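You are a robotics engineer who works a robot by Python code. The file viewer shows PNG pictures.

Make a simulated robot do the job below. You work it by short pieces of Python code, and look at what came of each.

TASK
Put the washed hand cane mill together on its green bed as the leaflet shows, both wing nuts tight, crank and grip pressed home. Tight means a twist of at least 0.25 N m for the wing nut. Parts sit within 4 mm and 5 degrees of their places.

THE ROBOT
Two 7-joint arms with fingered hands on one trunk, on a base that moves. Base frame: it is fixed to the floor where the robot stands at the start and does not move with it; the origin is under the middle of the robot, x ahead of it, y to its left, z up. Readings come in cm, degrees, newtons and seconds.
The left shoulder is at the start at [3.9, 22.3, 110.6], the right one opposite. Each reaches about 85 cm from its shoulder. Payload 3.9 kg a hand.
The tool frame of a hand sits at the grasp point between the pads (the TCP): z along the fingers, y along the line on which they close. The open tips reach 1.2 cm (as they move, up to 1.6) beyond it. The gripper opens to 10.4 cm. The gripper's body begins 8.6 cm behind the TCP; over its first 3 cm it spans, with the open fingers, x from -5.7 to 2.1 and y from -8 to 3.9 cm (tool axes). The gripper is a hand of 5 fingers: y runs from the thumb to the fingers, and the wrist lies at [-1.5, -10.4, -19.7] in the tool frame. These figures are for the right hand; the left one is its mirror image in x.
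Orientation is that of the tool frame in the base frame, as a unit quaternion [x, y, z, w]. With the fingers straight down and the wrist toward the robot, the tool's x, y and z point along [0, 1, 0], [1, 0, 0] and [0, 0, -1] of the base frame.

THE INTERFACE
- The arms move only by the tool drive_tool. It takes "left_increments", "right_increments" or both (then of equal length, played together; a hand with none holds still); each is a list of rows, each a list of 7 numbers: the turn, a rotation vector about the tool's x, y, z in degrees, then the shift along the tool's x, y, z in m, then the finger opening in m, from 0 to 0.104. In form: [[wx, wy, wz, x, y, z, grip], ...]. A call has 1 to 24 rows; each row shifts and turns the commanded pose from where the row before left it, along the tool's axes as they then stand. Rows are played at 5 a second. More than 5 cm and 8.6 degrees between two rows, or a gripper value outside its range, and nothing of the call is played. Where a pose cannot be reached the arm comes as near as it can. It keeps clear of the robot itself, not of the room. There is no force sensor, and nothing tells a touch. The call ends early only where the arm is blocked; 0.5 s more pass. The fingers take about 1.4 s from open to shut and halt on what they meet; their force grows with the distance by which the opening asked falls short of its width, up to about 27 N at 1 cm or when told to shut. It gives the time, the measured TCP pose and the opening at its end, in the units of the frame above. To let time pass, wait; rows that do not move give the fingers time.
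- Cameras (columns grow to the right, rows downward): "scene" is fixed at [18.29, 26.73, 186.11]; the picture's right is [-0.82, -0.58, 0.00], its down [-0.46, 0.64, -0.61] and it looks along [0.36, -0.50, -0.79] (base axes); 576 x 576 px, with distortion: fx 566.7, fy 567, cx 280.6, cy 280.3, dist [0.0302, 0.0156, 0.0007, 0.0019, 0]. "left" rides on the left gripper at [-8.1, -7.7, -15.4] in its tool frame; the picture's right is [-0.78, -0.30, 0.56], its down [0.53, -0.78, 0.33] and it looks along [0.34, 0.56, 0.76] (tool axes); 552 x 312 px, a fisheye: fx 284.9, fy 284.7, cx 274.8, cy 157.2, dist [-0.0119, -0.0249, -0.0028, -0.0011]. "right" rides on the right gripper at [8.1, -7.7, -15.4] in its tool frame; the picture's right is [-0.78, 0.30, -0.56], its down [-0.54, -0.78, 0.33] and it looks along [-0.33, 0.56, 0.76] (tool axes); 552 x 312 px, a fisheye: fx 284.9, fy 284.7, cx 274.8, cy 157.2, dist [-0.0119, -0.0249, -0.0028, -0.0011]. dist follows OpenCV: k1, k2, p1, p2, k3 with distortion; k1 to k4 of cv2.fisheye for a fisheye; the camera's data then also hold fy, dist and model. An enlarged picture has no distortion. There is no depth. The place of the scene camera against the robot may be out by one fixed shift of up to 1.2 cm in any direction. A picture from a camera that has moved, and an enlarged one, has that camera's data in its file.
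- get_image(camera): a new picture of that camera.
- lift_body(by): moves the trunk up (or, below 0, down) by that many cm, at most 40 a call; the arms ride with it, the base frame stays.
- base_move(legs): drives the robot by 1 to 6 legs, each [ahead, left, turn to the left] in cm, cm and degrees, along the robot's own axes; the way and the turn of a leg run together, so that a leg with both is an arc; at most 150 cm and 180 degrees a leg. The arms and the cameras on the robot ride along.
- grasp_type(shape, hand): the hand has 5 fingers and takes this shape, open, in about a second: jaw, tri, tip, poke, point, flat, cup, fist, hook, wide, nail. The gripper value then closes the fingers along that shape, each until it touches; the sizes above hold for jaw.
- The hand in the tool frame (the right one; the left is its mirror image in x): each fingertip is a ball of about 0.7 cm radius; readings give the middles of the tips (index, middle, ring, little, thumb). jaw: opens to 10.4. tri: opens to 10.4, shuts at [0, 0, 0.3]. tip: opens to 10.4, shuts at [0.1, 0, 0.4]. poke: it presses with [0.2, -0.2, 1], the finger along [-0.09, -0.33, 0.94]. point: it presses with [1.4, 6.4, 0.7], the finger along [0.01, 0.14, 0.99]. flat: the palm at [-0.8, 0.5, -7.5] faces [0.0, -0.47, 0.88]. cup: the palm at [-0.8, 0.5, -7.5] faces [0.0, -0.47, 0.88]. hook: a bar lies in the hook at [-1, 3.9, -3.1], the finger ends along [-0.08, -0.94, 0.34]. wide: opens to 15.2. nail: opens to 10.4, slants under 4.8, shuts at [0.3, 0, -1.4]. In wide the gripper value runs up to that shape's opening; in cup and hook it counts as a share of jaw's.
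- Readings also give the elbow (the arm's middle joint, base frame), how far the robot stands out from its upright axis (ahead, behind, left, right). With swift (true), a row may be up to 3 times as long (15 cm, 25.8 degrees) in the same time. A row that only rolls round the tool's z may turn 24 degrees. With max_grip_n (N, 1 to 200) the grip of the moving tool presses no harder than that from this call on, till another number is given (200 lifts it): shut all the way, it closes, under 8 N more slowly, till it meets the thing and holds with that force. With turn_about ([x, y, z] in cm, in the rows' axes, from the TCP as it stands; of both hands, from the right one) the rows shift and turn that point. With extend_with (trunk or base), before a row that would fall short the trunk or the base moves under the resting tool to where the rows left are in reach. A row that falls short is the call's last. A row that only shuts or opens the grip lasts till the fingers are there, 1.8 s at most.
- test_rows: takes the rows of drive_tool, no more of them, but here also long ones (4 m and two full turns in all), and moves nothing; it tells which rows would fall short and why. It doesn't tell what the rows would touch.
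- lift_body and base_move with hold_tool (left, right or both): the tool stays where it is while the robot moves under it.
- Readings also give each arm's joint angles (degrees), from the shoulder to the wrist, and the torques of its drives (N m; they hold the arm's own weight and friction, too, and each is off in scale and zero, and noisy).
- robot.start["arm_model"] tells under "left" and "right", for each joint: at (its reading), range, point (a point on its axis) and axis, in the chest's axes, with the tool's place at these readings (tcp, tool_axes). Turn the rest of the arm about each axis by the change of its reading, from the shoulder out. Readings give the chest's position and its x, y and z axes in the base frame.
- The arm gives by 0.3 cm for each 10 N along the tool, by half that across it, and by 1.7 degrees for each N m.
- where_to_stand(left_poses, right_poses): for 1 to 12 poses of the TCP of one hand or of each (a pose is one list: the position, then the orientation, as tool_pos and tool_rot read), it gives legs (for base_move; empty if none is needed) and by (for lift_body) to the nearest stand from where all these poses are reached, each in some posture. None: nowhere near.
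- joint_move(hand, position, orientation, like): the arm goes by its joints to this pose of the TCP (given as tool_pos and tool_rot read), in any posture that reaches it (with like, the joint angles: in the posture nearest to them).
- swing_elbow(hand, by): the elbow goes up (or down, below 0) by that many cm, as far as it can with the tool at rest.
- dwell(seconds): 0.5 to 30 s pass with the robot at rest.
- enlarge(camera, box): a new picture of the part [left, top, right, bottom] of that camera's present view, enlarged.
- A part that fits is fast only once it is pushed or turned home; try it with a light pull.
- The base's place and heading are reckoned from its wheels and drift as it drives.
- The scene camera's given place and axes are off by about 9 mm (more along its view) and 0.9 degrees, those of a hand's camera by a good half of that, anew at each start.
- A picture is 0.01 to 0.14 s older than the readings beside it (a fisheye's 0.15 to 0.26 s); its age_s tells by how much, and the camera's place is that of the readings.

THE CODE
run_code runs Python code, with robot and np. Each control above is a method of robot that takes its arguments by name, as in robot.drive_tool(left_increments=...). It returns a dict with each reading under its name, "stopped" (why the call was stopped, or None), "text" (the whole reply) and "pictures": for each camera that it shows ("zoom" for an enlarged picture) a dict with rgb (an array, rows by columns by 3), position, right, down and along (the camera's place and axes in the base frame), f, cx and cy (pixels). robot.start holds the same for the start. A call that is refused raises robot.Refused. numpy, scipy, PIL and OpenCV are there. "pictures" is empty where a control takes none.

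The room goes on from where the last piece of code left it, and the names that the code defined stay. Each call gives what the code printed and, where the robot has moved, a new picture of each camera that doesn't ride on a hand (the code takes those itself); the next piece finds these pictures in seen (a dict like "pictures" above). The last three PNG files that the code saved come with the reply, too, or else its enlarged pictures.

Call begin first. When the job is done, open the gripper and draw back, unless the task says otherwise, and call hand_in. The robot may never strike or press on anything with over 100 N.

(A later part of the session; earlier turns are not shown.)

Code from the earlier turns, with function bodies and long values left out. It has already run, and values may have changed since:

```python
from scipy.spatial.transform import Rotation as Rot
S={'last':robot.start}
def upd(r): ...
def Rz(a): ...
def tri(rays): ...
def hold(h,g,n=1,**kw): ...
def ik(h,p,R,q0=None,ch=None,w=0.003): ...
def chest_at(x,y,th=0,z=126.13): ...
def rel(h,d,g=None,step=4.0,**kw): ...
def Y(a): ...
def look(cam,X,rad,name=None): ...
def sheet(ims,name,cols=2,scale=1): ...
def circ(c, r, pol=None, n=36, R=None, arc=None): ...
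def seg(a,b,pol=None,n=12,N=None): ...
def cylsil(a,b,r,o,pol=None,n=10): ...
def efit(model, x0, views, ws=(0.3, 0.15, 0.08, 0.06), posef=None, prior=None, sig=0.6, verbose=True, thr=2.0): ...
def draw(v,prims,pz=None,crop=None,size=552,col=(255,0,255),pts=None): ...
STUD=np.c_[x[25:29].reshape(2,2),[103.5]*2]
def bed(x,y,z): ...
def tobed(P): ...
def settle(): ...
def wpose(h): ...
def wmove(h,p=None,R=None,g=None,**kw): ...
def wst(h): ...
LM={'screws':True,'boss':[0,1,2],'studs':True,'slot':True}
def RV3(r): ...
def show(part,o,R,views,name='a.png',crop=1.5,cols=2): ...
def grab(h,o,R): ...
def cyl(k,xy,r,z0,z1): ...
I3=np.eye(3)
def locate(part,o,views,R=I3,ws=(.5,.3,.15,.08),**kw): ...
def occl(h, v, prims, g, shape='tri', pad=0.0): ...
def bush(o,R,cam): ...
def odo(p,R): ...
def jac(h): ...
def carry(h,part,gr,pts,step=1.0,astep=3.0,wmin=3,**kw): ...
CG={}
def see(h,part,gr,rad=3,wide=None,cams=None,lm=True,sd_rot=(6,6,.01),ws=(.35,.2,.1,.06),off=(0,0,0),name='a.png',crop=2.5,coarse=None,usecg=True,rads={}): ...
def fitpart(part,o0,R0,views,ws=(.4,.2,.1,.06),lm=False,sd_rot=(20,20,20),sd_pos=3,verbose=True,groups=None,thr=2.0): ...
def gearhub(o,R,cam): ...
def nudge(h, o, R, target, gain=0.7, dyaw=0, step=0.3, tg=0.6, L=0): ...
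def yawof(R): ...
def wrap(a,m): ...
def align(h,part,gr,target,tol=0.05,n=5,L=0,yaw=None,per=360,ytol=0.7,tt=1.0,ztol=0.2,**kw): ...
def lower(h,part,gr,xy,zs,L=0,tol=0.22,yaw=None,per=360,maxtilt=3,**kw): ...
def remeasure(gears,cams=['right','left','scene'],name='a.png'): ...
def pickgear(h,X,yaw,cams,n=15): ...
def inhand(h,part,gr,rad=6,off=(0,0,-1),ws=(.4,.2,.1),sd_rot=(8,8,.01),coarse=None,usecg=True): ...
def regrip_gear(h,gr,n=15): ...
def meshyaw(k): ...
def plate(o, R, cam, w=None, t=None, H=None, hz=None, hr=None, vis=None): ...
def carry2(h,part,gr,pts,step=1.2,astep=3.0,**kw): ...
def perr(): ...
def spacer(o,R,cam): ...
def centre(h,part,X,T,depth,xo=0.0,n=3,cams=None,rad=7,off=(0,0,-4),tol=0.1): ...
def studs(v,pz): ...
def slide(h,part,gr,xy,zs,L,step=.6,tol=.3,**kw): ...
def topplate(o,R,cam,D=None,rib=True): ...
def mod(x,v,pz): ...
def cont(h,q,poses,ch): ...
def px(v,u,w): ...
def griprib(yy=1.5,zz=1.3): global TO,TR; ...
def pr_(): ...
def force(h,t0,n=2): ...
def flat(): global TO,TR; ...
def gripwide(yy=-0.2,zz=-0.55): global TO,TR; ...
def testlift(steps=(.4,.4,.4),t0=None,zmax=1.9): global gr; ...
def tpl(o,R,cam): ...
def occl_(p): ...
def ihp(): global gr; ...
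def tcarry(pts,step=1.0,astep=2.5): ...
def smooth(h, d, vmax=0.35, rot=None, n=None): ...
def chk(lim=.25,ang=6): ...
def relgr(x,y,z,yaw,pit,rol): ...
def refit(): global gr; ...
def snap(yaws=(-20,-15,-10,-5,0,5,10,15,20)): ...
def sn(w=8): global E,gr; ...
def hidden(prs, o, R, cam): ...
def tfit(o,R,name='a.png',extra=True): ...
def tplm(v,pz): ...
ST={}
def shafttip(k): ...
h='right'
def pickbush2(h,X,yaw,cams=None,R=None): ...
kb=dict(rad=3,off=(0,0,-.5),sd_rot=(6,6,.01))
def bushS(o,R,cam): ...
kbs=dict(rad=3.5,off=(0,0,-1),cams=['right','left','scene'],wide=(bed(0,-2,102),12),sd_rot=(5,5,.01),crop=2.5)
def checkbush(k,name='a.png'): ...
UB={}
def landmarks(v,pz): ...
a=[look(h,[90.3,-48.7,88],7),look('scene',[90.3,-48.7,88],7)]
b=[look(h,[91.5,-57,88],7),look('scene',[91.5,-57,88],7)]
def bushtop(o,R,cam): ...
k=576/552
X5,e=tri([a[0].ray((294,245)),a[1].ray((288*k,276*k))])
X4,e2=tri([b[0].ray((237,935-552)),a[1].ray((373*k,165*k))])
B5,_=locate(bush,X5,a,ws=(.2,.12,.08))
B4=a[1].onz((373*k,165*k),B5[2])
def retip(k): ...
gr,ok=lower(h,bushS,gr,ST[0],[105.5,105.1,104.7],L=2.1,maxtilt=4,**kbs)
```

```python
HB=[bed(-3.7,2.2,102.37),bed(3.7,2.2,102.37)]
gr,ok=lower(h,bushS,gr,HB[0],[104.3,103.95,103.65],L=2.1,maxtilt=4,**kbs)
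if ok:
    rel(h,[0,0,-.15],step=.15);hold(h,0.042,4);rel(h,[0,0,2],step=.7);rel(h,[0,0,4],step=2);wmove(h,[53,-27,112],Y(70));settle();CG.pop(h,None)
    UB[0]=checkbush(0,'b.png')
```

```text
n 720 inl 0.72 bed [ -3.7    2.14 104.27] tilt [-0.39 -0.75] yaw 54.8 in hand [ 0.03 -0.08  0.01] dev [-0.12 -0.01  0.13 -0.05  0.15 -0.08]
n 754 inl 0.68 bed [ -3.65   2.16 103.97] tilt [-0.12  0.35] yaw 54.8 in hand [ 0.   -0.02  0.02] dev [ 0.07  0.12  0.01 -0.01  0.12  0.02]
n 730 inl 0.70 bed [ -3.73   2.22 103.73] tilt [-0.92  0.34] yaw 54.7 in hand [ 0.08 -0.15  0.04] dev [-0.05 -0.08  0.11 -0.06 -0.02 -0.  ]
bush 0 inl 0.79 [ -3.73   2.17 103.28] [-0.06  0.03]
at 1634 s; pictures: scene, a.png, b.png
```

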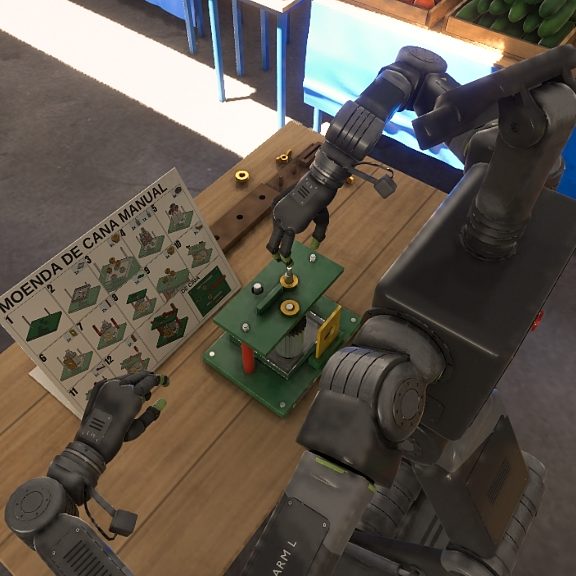

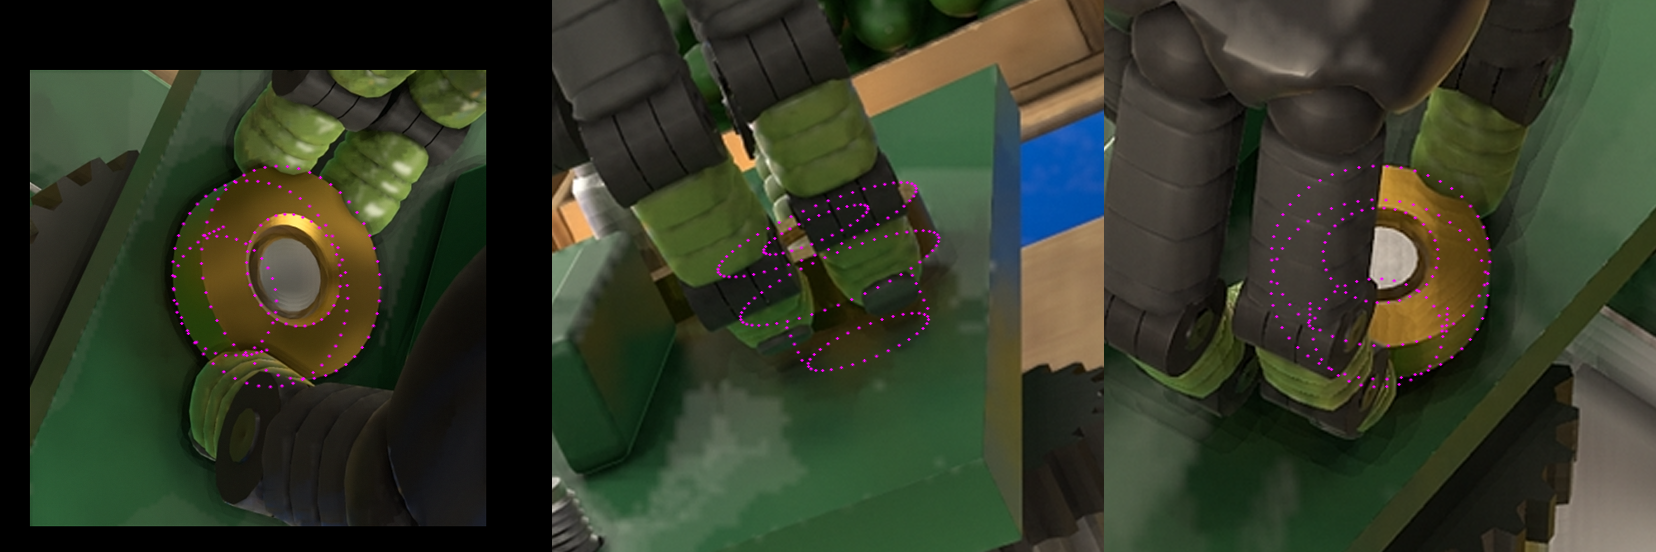

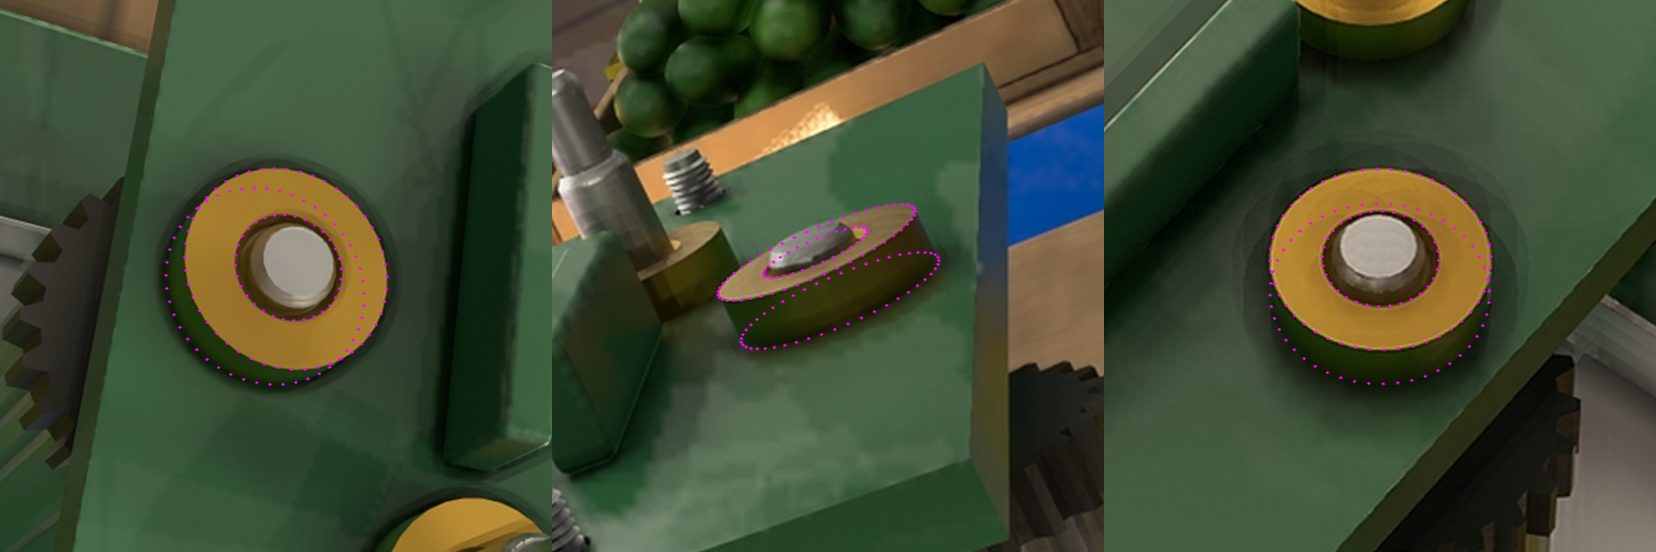

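```python
LM['bush'][0]=UB[0];cyl('ub0',UB[0],1.65,102.37,103.28)
f,X=shafttip(1);a=[look(c,ST[1],4) for c in ('right','left','scene')]+[look(c,bed(0,0,102),12) for c in ('right','left')]
for w in a[3:]: w.lmonly=True
ST[1],_=fitpart(f,ST[1],I3,a,lm=True,ws=(.25,.12,.06),sd_rot=(.01,.01,.01),verbose=False);print(tobed(ST[1]),efit.inl)
wmove(h,[66,-44,112],Y(45),0.046);wmove(h,[82,-54,102],Y(25));wmove(h,B4+[0,0,4],Y(22),step=3)
gr=pickbush2(h,np.r_[B4[:2],88.2],22)
hold(h,0.0195,3);settle();print(S['last'][h+'_grip_width'])
gr=carry(h,bush,gr,[([85,-53,100],Y(35)),([72,-42,108],Y(55)),([63,-30,110],Y(80)),(np.r_[ST[1][:2],107.2],Y(85))],step=1.3,wmin=2,**kb)
gr=see(h,bush,gr,**kbs);wst(h)
```

```text
[[  3.76   2.13 103.58]] 0.7847800237812128
inl 0.96 [ 91.16 -56.43  88.24] e [-0.14  0.24 -1.33]
inl 0.94 [ 91.15 -56.44  88.23] e [-0.13 -0.13 -0.02]
inl 0.95 [ 91.19 -56.47  88.19] e [ 0.07  0.11 -0.02]
2.58 [[0.9, 1.94, 0.43], [-0.98, 1.92, 0.3], [-2.5, -0.46, -6.47], [-3.71, -0.58, -6.87], [0.02, -2.27, 0.35]]
n 188 inl 0.82 bed [ 37.06 -31.96  92.13] tilt [ 1.32 -0.22] yaw 0.0 in hand [ 0.07 -0.18 -0.1 ] dev [ 0.1   0.22 -0.1  -0.06  0.03 -0.01]
2.47
  t 1653.9 w 2.47 inl 0.78 in hand [ 0.21  0.01 -0.03] axis [-1.09  1.09]
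  t 1656.7 w 2.46 inl 0.67 in hand [ 0.2   0.02 -0.02] axis [-1.25  1.16]
  t 1660.8 w 2.46 inl 0.72 in hand [0.16 0.   0.  ] axis [-0.36  0.99]
  t 1664.3 w 2.53 inl 0.59 in hand [ 0.23 -0.08 -0.07] axis [0.36 0.59]
  t 1667.2 w 2.53 inl 0.67 in hand [ 0.2  -0.06 -0.02] axis [ 0.24 -0.01]
n 891 inl 0.79 bed [  3.83   1.95 107.07] tilt [ 0.02 -0.62] yaw 63.2 in hand [ 0.06 -0.23  0.09] dev [-0.04  0.05  0.15 -0.05  0.03  0.02]
right W [ 58.75 -21.66 107.16] ypr [84.9  -0.44  0.48] w 2.53 q [ 78.  27. -76. 118.  83. -65.   4.] el [ 57. -62. 120.]
at 1668 s; pictures: scene, a.png
```

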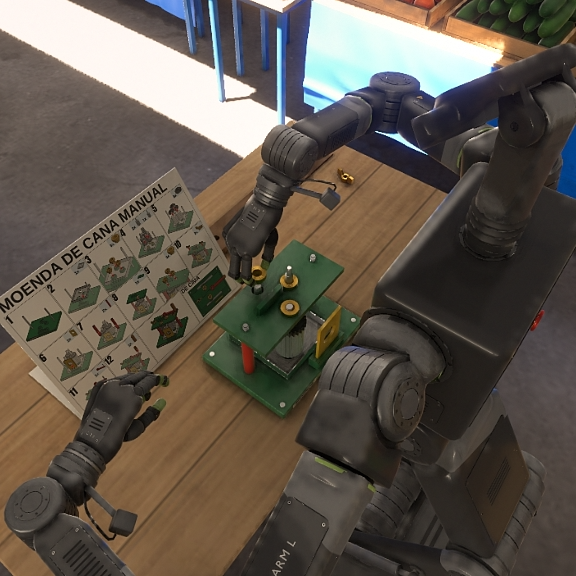

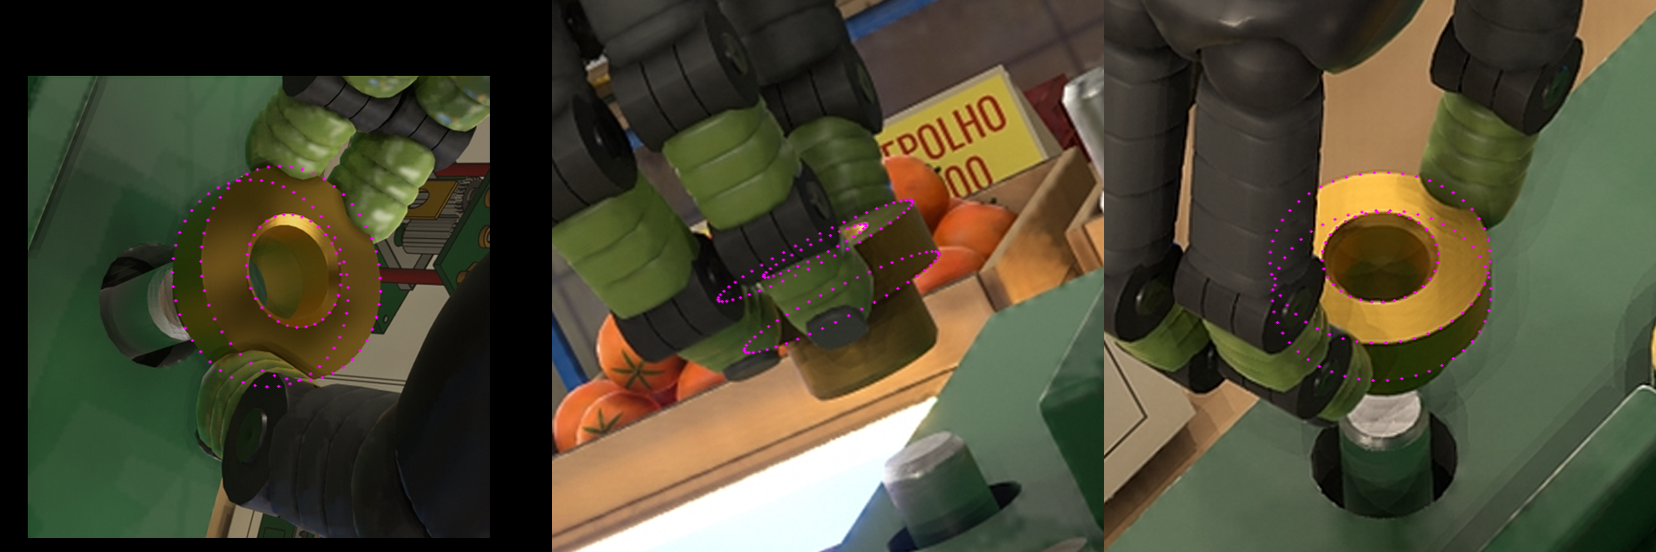

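```python
retip(1)
gr=align(h,bushS,gr,np.r_[ST[1][:2],105.95],tol=0.06,n=5,L=2.1,tt=1.5,**kbs)
LM['holes']=[]
gr,ok=lower(h,bushS,gr,ST[1],[105.5,105.1,104.7],L=2.1,maxtilt=4,**kbs)
if ok: gr,ok=lower(h,bushS,gr,HB[1],[104.3,103.95,103.65],L=2.1,maxtilt=4,**kbs)
if ok:
    rel(h,[0,0,-.15],step=.15);hold(h,0.042,4);rel(h,[0,0,2],step=.7);rel(h,[0,0,4],step=2);wmove(h,[60,-28,112],Y(70));settle();CG.pop(h,None)
    UB[1]=checkbush(1,'b.png')
```

```text
tip 1 [  3.77   2.12 103.58] inl 0.93
n 948 inl 0.75 bed [  3.72   2.05 105.84] tilt [ 0.2  -0.58] yaw 63.2 in hand [ 0.18 -0.21  0.  ] dev [-0.02 -0.04  0.02 -0.08 -0.02  0.02]
n 946 inl 0.75 bed [  3.79   2.19 105.9 ] tilt [0.6  1.81] yaw 63.2 in hand [ 0.16 -0.06  0.11] dev [-0.14  0.1   0.12 -0.09 -0.    0.02]
n 931 inl 0.76 bed [  3.77   2.17 105.94] tilt [0.54 0.81] yaw 63.2 in hand [ 0.16 -0.06  0.12] dev [ 0.03  0.15  0.12 -0.12 -0.01  0.03]
   err [-0.02  0.02]
n 896 inl 0.76 bed [  3.81   2.08 105.56] tilt [ 0.41 -0.35] yaw 63.2 in hand [ 0.04 -0.06  0.12] dev [-0.07  0.11  0.06 -0.11 -0.06  0.09]
n 893 inl 0.76 bed [  3.76   2.12 105.14] tilt [ 0.86 -0.74] yaw 63.2 in hand [ 0.12 -0.02  0.12] dev [-0.08  0.06  0.02 -0.09 -0.11  0.08]
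n 903 inl 0.78 bed [  3.75   2.1  104.71] tilt [ 0.78 -0.19] yaw 63.2 in hand [ 0.12 -0.11  0.05] dev [-0.13  0.1  -0.01 -0.01 -0.11  0.04]
n 922 inl 0.76 bed [  3.75   2.15 104.37] tilt [ 0.02 -0.47] yaw 63.1 in hand [ 0.08 -0.12  0.04] dev [-0.11  0.17  0.15 -0.09 -0.06  0.01]
n 867 inl 0.77 bed [  3.72   2.17 103.92] tilt [-0.46 -0.28] yaw 63.1 in hand [ 0.17 -0.11  0.06] dev [-0.01  0.09  0.11 -0.07 -0.02  0.07]
n 891 inl 0.76 bed [  3.68   2.17 103.68] tilt [-0.04  0.15] yaw 63.1 in hand [ 0.09 -0.06 -0.02] dev [-0.03  0.09  0.05  0.04 -0.08  0.11]
bush 1 inl 0.81 [  3.7    2.14 103.27] [0.11 0.14]
at 1687 s; pictures: scene, a.png, b.png
```

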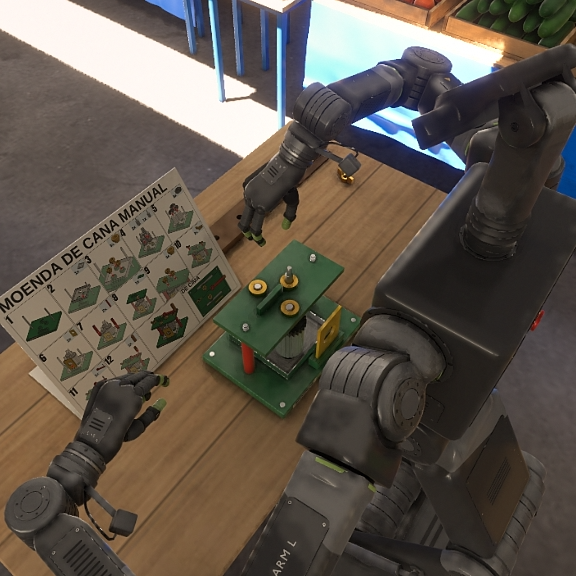

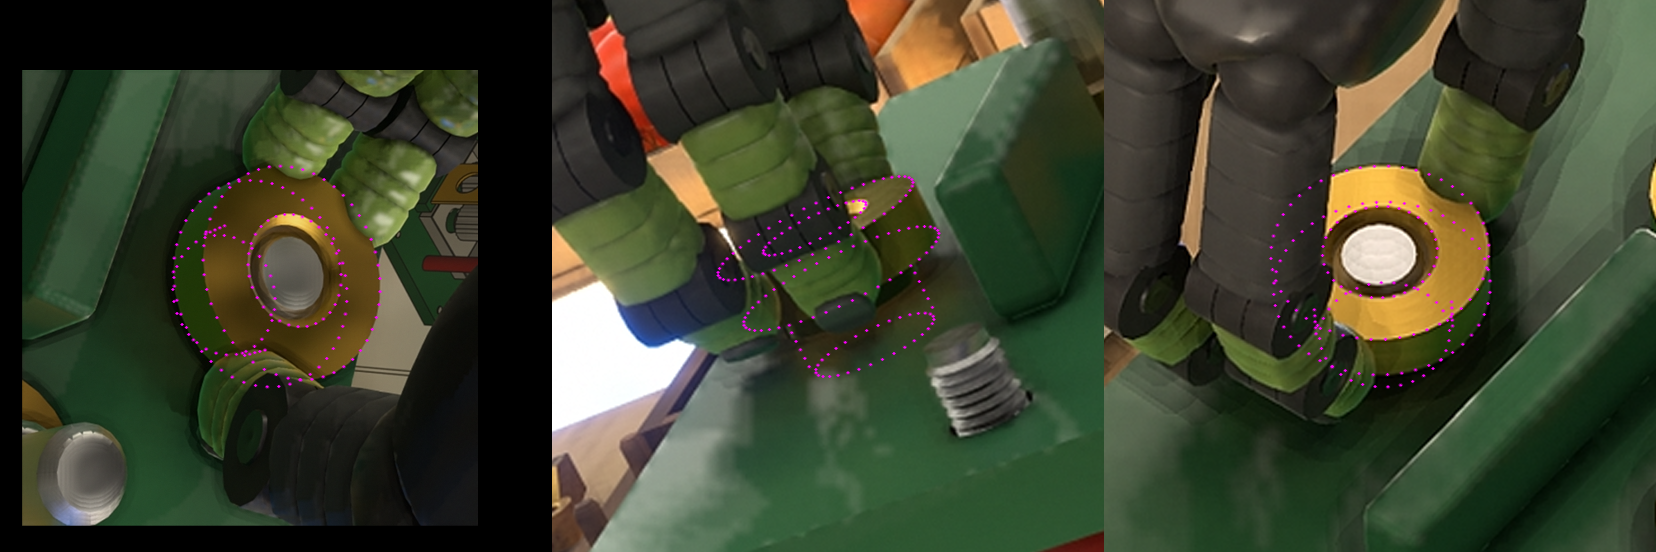

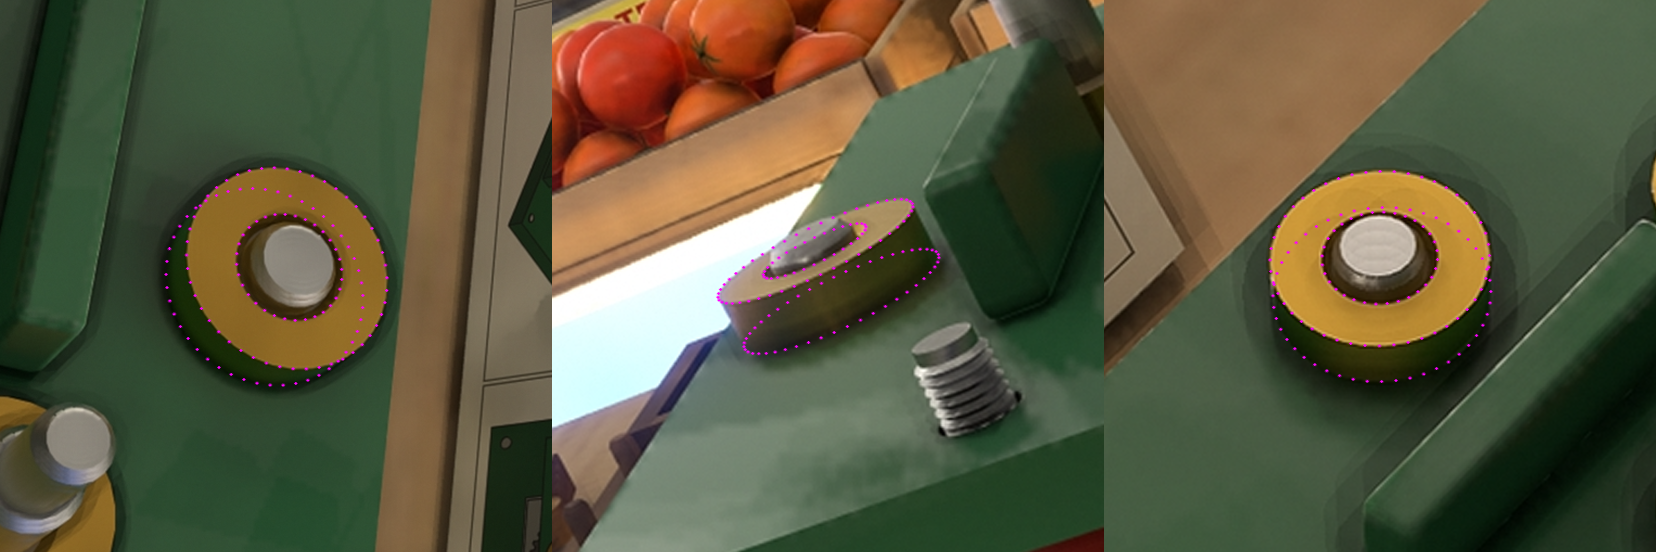

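```python
LM['bush'][1]=UB[1];cyl('ub1',UB[1],1.65,102.37,103.28)
wmove(h,[66,-50,110],Y(45),0.08)
WV=[];W1=np.array([70,-72.4,87.2])
for p,yw in (([73,-70,94],0),([75,-68,93],60),([73,-72,93],-35)):
    wmove(h,p,Y(yw));settle();wst(h);WV.append(look(h,W1,3.2))
wmove(h,[80,-60,100],Y(20));settle();WV.append(look('scene',W1,3.2))
sheet(WV,'a.png',2)
```

```text
right W [ 72.98 -70.06  93.98] ypr [0.06 0.16 0.  ] w 7.88 q [ 56.  78. -72.  99.  61. -42.  32.] el [ 35. -80. 122.]
right W [ 74.94 -67.96  92.96] ypr [60.15 -0.03 -0.11] w 7.88 q [ 60.  64. -69.  70. 115. -62. -68.] el [ 41. -78. 119.]
right W [ 73.1  -71.78  93.06] ypr [-35.01  -0.11   0.2 ] w 7.88 q [ 58.  73. -75. 102.  40. -63.  78.] el [ 37. -80. 121.]
at 1701 s; pictures: scene, a.png
```

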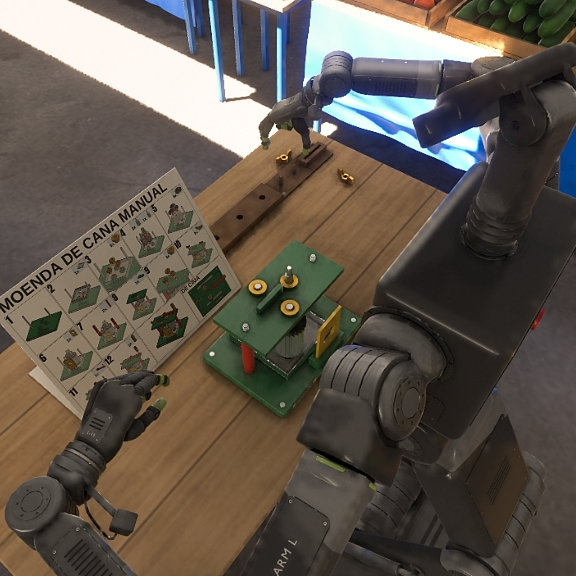

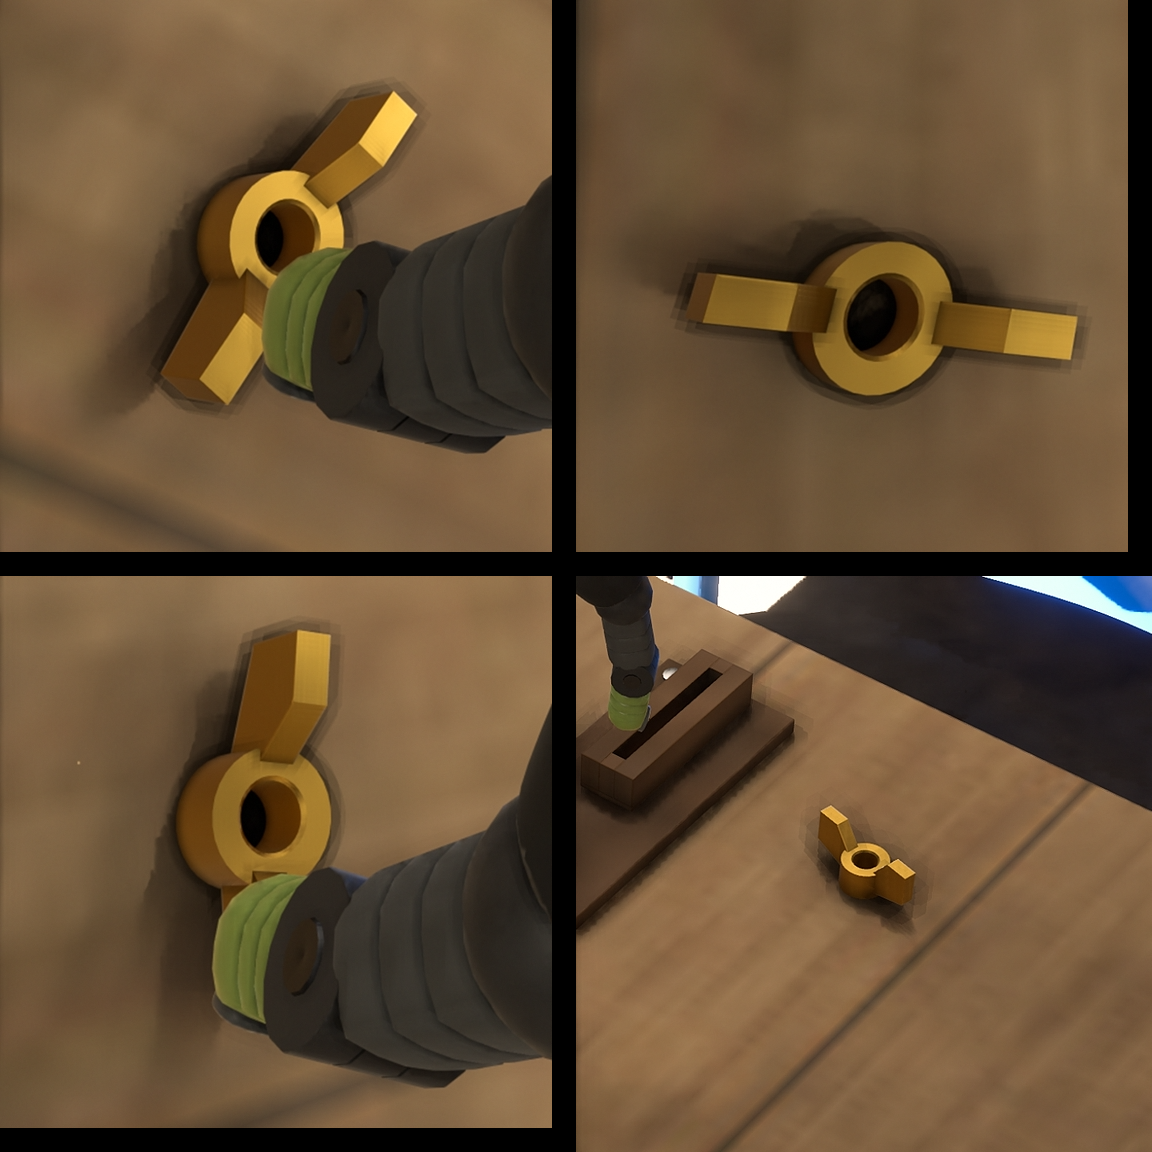

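```python
v0,v1,v2,v3=WV
C,e=tri([v0.ray((287,235)),v1.ray((307,315)),v2.ray((272,239)),v3.ray((289,283))]);print(C,e)
for nm,pts in (('outer top',[(405,103),(498,337),(314,56),(255,233)]),('inner top',[(370,154),(431,331),(310,127),(262,244)]),('root',[(318,194),(360,324),(279,183),None])):
    P,e=tri([v.ray(p) for v,p in zip(WV,pts) if p]);print(nm,P-C,np.round(e,2))
P,e=tri([v0.ray((214,392)),v1.ray((134,298)),v3.ray((333,296))]);print('other outer top',P-C,e)
P,e=tri([v0.ray((172,383)),v1.ray((116,297)),v3.ray((334,324))]);print('other outer low',P-C,e)
```

```text
[ 70.11 -72.11  87.51] [0.18195989247320613, 0.12826203408847528, 0.07855921425392591, 0.23540506409741174]
outer top [ 2.5  -0.76  1.04] [0.18 0.2  0.15 0.4 ]
inner top [ 1.56 -0.42  1.04] [0.18 0.11 0.04 0.11]
root [ 0.88 -0.26 -0.1 ] [0.14 0.09 0.08]
other outer top [-2.62  0.77  1.19] [0.20526196153554524, 0.174387075188166, 0.17678890902588187]
other outer low [-2.65  0.72 -0.39] [0.2562006918461872, 0.22462316317591505, 0.31308324765230505]
at 1701 s; pictures: none, as the robot has not moved
```

```python
ND=dict(r=1.05,rb=.56,hh=1.3,t=.3,xo=2.7,xi=1.65,zt=1.1,zl=-.5)
def nut(o,R,cam,D=None):
    D=D or ND;z=R[:,2];c=R.T@(cam-o)
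    pr=[circ(o,D['rb'],None,24,R)]
    for q in (circ(o,D['r'],None,40,R),circ(o-z*D['hh'],D['r'],None,40,R,arc='near')):
        q['mask']=np.abs((q['P']-o)@R[:,1])>D['t']+.15;pr.append(q)
    pr+=cylsil(o-z*.1,o-z*(D['hh']-.1),D['r'],cam,None,4)
    W=lambda *q:o+R@np.array(q,float)
    for s in (1,-1):
        for t in (1,-1):
            y=t*D['t']
            pr.append(seg(W(s*D['xi'],y,D['zt']),W(s*D['xo'],y,D['zt']),None,6,N=R[:,1]*t))
            pr.append(seg(W(s*.95,y,.12),W(s*D['xi'],y,D['zt']),None,6,N=R[:,1]*t))
            q=seg(W(s*D['xo'],y,D['zt']),W(s*D['xo'],y,D['zl']),None,6,N=(R[:,1]*t+R[:,0]*s)/1.414)
            q['mask']=np.full(6,(s*c[0]>D['xo']) or (t*c[1]>D['t']));pr.append(q)
        for x in ('xo','xi'): pr.append(seg(W(s*D[x],-D['t'],D['zt']),W(s*D[x],D['t'],D['zt']),None,4,N=R[:,0]*s))
    return pr
keys=list(ND)
def mod(x,v,pz): return nut(x[:3],Rz(x[3]),pz[0],dict(zip(keys,x[4:])))
for v in WV: v.d=np.zeros(6)
cams=[0,1,2,3];sg=np.array([[.2,.2,.2,.1,.1,.1]]*3+[[.04,.04,.04,.015,.015,.015]]);n=4+len(keys)
x=np.r_[C,-16.3,[ND[k] for k in keys],np.zeros(24)]
pf=lambda x,i,v:v.pose(x[n+6*i:n+6+6*i])
x0=x.copy()
x=efit(lambda x,v,pz:mod(x[:n],v,pz),x,WV,(.35,.2),pf,lambda x:np.r_[(x[n:].reshape(-1,6)/sg).ravel(),(x[4:n]-x0[4:n])/.01])
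x=efit(lambda x,v,pz:mod(x[:n],v,pz),x,WV,(.15,.1,.06),pf,lambda x:np.r_[(x[n:].reshape(-1,6)/sg).ravel(),(x[4:n]-x0[4:n])/.2])
print(x[:4],dict(zip(keys,x[4:n].round(3))));ND.update(dict(zip(keys,x[4:n])));N1=(x[:3].copy(),Rz(x[3]))
for i,v in enumerate(WV): v.d=x[n+6*i:n+6+6*i].copy()
show(nut,*N1,WV,crop=1.3)
```

```text
fit n 589 inl 0.78 med px 0.21
fit n 566 inl 0.89 med px 0.14
[ 70.   -72.27  87.48 -16.03] {'r': np.float64(1.049), 'rb': np.float64(0.606), 'hh': np.float64(1.28), 't': np.float64(0.302), 'xo': np.float64(2.702), 'xi': np.float64(1.6), 'zt': np.float64(0.998), 'zl': np.float64(-0.5)}
at 1701 s; pictures: a.png
```

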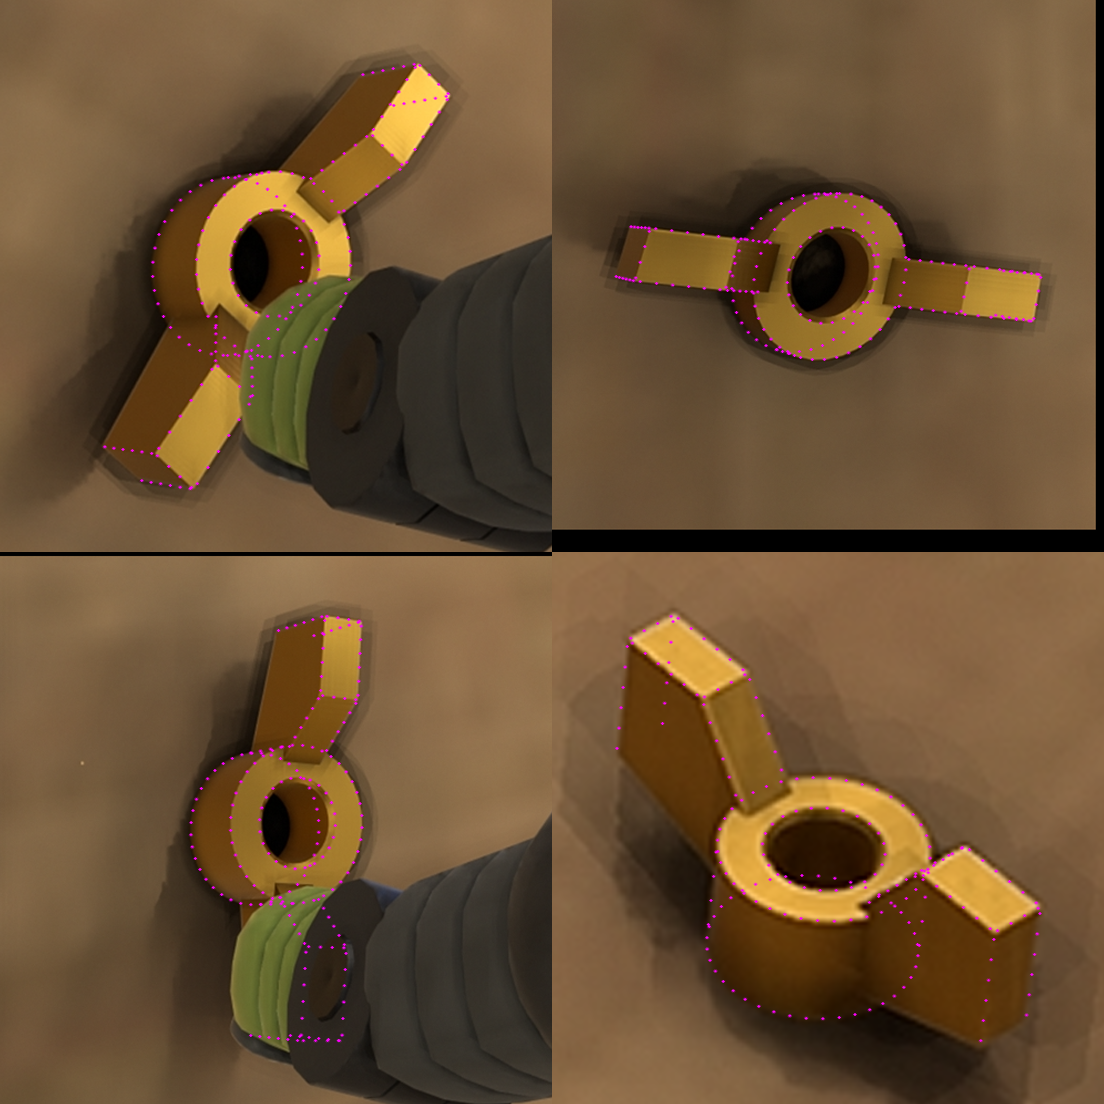

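```python
wmove(h,[88,-66,95],Y(10),0.07);settle();wst(h)
W2=np.array([87,-69,87.4]);a=[look(h,W2,5),look('scene',W2,5)];sheet(a,'a.png')
for bx,by in ((26,-27),(19,-25),(14,-22),(19,-18)):
    ch=chest_at(bx,by)
    for k in (0,1):
        X=np.r_[STUD[k][:2],104.5];q0,_=ik(h,*odo(X,Y(80)),[78,27,-76,118,83,-65,4],ch)
        up=cont(h,q0,[(X,Y(y)) for y in range(80,201,15)],ch);dn=cont(h,q0,[(X,Y(y)) for y in range(80,-41,-15)],ch)
        print(bx,by,k,'up',[int(o[2]) if o[1]<.1 else -1 for o in up],'down',[int(o[2]) if o[1]<.1 else -1 for o in dn])
```

```text
right W [ 87.82 -65.97  94.79] ypr [10.04  0.22  0.26] w 7.0 q [ 69.  51. -75.  64.  79. -46.   2.] el [ 48. -73. 119.]
26 -27 0 up [29, 34, 32, 29, 25, 20, 15, 10, 5] down [29, 25, 23, 20, 11, 4, 1, 1, 1]
26 -27 1 up [9, 14, 20, 25, 29, 22, 15, 10, 6] down [9, 3, -1, -1, -1, -1, -1, 1, 2]
19 -25 0 up [38, 37, 33, 29, 25, 18, 11, 5, 1] down [38, 34, 31, 29, 19, 10, 4, 1, 1]
19 -25 1 up [23, 29, 35, 31, 22, 15, 9, 5, 3] down [23, 17, 12, 8, 7, 7, 4, 1, 1]
14 -22 0 up [41, 39, 35, 31, 22, 14, 7, 1, 1] down [41, 41, 37, 35, 25, 15, 7, 2, 1]
14 -22 1 up [34, 40, 33, 25, 17, 10, 5, 2, 1] down [34, 28, 22, 18, 15, 14, 11, 2, 1]
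19 -18 0 up [31, 37, 42, 34, 26, 18, 11, 6, 2] down [31, 26, 23, 21, 19, 9, 2, 1, 1]
19 -18 1 up [23, 29, 35, 27, 19, 12, 7, 3, 2] down [23, 17, 12, 7, 4, 3, 3, 1, 1]
at 1703 s; pictures: scene, a.png
```

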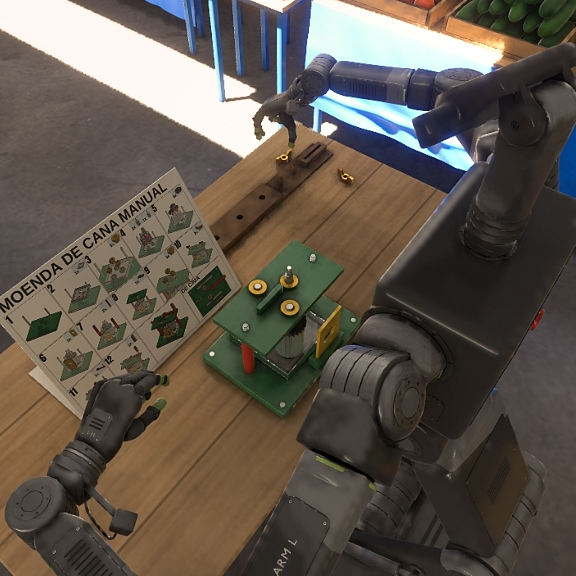

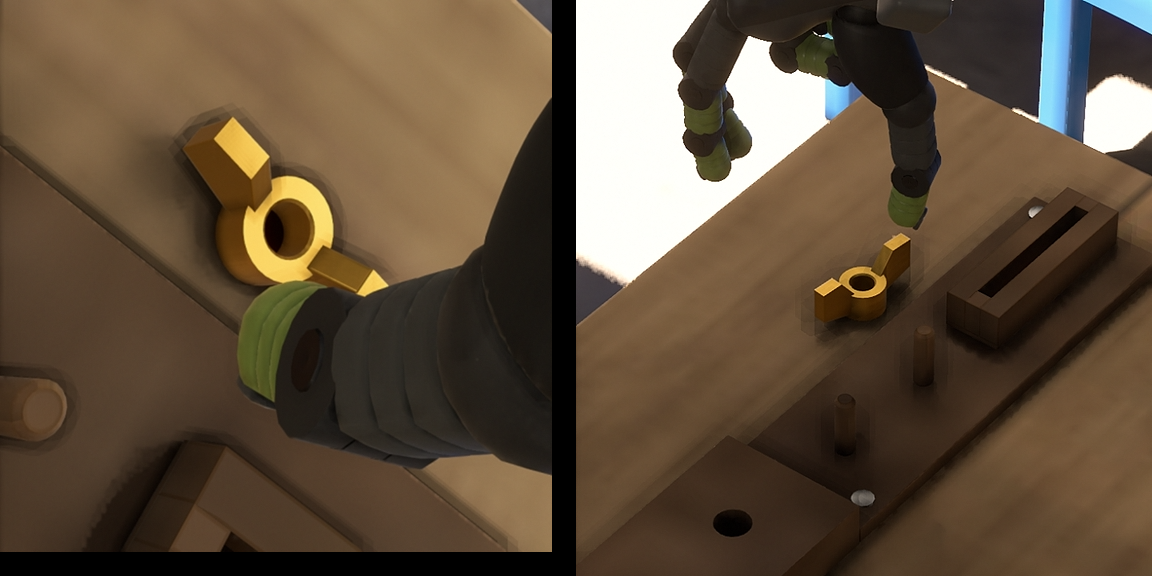

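```python
C,e=tri([a[0].ray((289,230)),a[1].ray((287,283))]);print(C,e)
A,_=tri([a[0].ray((222,127)),a[1].ray((244,292))]);print(A-C)
N2=fitpart(nut,np.r_[C[:2],87.45],Rz(np.degrees(np.arctan2((A-C)[1],(A-C)[0]))),a,sd_rot=(.3,.3,10),ws=(.4,.25,.12,.06))
show(nut,*N2,a,crop=1.5)
print('rack base edge',[a[0].onz(p,86.9) for p in ((5,146),(230,325),(500,545))])
print('holder',[a[0].onz(p,89.0) for p in ((225,446),(340,530))])
```

```text
[ 86.97 -68.72  87.76] [0.16371400578428666, 0.16371400578426165]
[0.29 2.78 1.27]
fit n 289 inl 0.93 med px 0.16
 part [ 87.07 -68.99  87.54] ypr [81.36  0.03  0.01] sd [0.07 0.08 0.09 0.12 0.13 0.11]
rack base edge [array([ 85.17, -63.35,  86.9 ]), array([ 85.02, -69.14,  86.9 ]), array([ 84.74, -77.04,  86.9 ])]
holder [array([ 82.79, -69.3 ,  89.  ]), array([ 82.77, -72.08,  89.  ])]
at 1703 s; pictures: a.png
```

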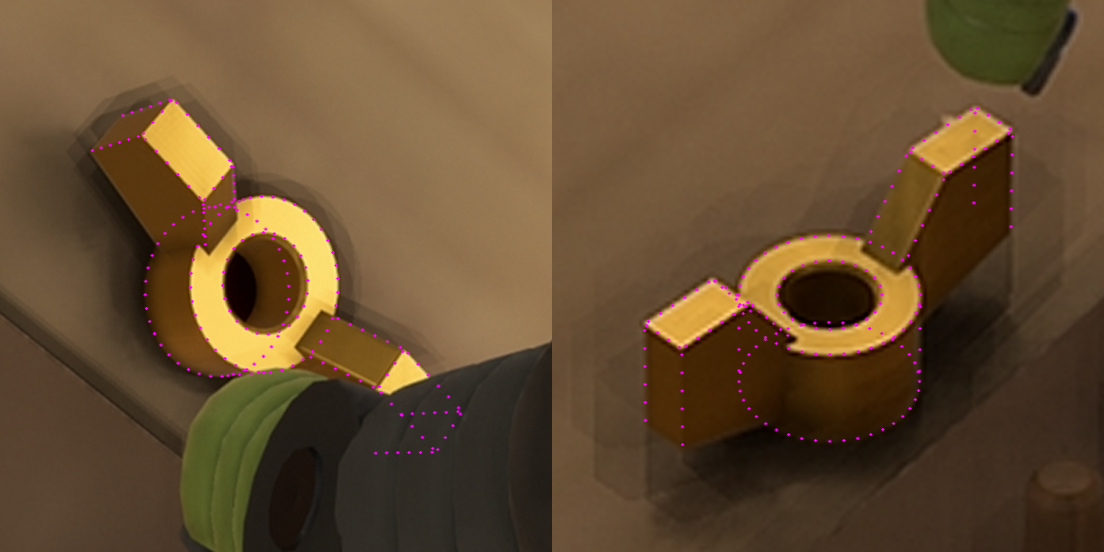

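```python
r=upd(robot.grasp_type(shape='tip',hand=h));hold(h,0.024,6)
o,R=N2;yw=yawof(R)-90;X=o+R@[1.65,0,.5]
wmove(h,X+[0,0,2.5],Y(yw),0.024,step=1.5);settle();wst(h)
for i in range(3):
    a=[look(c,o,4) for c in (h,'scene')];o,R=fitpart(nut,o,R,a,sd_rot=(.3,.3,3),ws=(.35,.2,.1,.06),verbose=False);p,T=wpose(h)
    e=o+R@[1.65,0,.5]-p;print('inl %.2f'%efit.inl,o,e)
    if np.abs(e).max()<.13: break
    rel(h,e*(1 if i==0 else .75),step=.5);settle()
gr=grab(h,o,R);CG.pop(h,None)
hold(h,0.012,2,max_grip_n=12);hold(h,0.0,4);upd(robot.dwell(seconds=1));print(S['last'][h+'_grip_width'],S['last'][h+'_fingertips'])
smooth(h,[0,0,1.0],vmax=.3)
kn=dict(rad=4,lm=False,sd_rot=(8,8,6),ws=(.5,.3,.15,.08),crop=1.5)
gr=see(h,nut,gr,**kn)
```

```text
right W [ 87.14 -67.31  90.56] ypr [-8.7  -0.3   0.35] w 2.5 q [ 66.  51. -78.  67.  59. -44.  34.] el [ 48. -73. 117.]
inl 0.83 [ 87.11 -69.05  87.49] [ 0.22 -0.11 -2.58]
inl 0.81 [ 87.13 -69.09  87.44] [-0.05 -0.05 -0.19]
inl 0.77 [ 87.11 -69.06  87.48] [-0.07 -0.02  0.06]
0.1 [[0.04, 0.52, 0.42], [-0.89, -0.17, -5.76], [-2.51, -0.51, -6.65], [-3.76, -0.59, -7.04], [-0.09, -0.81, 0.28]]
n 147 inl 0.39 bed [ 33.39 -44.39  88.56] tilt [ 0.72 -3.25] yaw 75.7 in hand [-1.61 -0.35  0.43] dev [ 0.1   0.01 -0.05 -0.02  0.03  0.01]
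at 1719 s; pictures: scene, a.png
```

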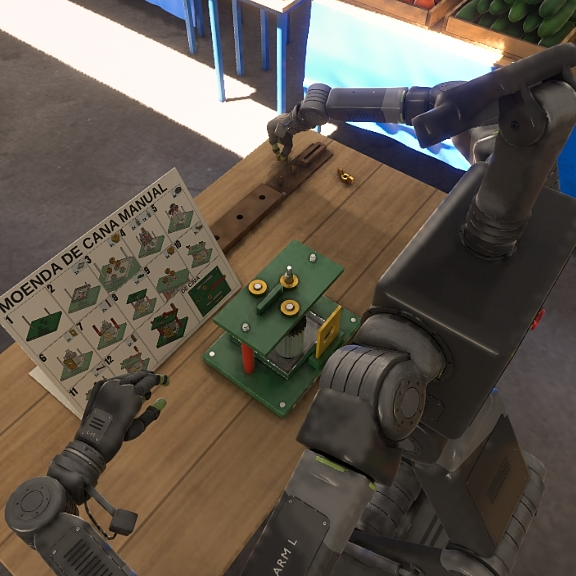

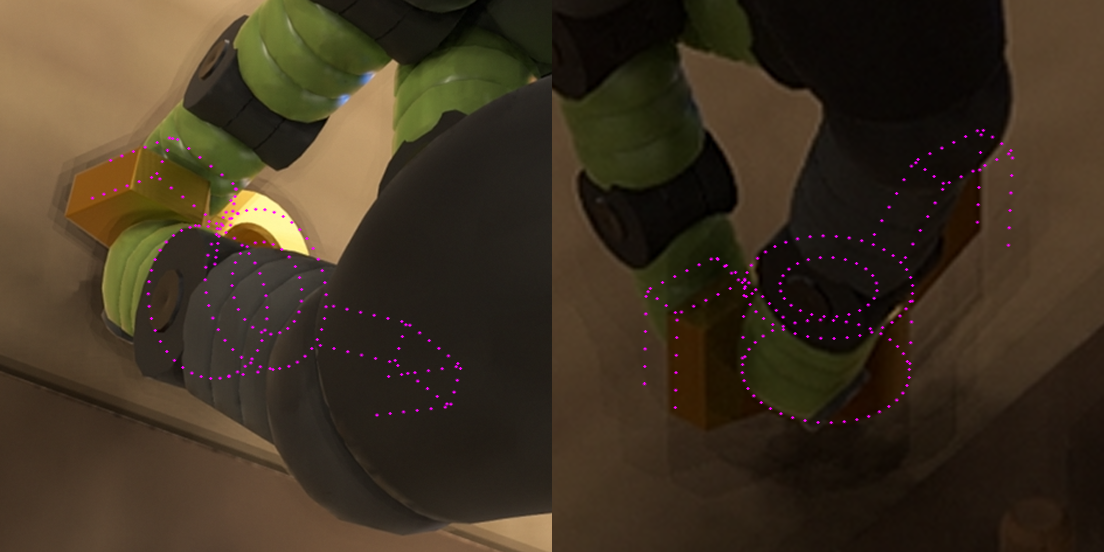

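```python
p,T=wpose(h);res_=[]
a=[look(c,p,4) for c in (h,'scene')]
for yw in range(70,125,8):
  for dz in (0,-.4):
    R=Rz(yw);o=p-R@[1.65,0,.45]+[0,0,dz]
    for v in a: v.d=np.zeros(6)
    part=lambda o,R,cam:nut(o,R,cam)
    x=efit(lambda x,v,pz:occl(h,v,nut(o+x[:3],RV3(x[3:])@R,pz[0]),.3,'tip'),np.zeros(6),a,(.35,.2,.1),prior=lambda x:x/np.r_[.3,.3,.3,8,8,8],verbose=False)
    res_.append((efit.inl*efit.n,efit.inl,o+x[:3],RV3(x[3:])@R))
res_.sort(key=lambda r:-r[0])
for r in res_[:4]: print(round(r[0]),round(r[1],2),r[2],Rot.from_matrix(r[3]).as_euler('ZYX',degrees=True))
show(nut,*res_[0][2:],a,crop=1.5)
```

```text
40 0.52 [ 87.85 -68.73  88.17] [109.64 -12.05   1.38]
39 0.53 [ 86.68 -68.68  88.92] [74.57 -1.78  1.71]
38 0.51 [ 87.79 -69.18  87.87] [92.04  1.11 -1.4 ]
35 0.44 [ 87.76 -69.03  88.12] [104.77  -4.96  11.71]
at 1719 s; pictures: a.png
```

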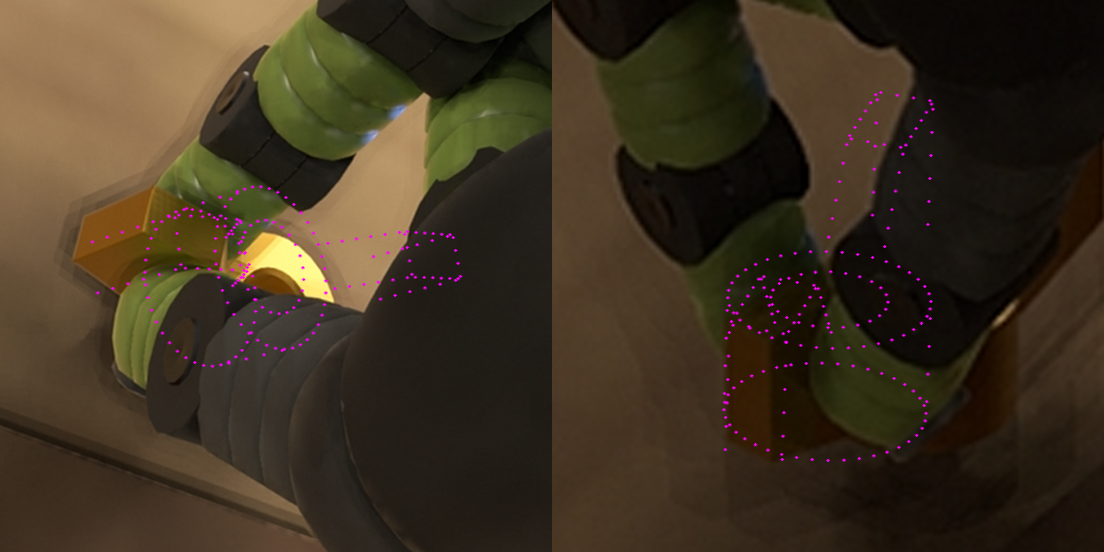

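```python
smooth(h,[2.2,0,0],vmax=.4);smooth(h,[0,0,-1.0],vmax=.25);hold(h,0.02,4);rel(h,[0,0,4],step=1);wmove(h,[90,-66,95],Y(5),0.06);settle()
W2=np.array([89.3,-69,87.4]);a=[look(h,W2,5),look('scene',W2,5)];sheet(a,'a.png')
```

```text
at 1728 s; pictures: scene, a.png
```

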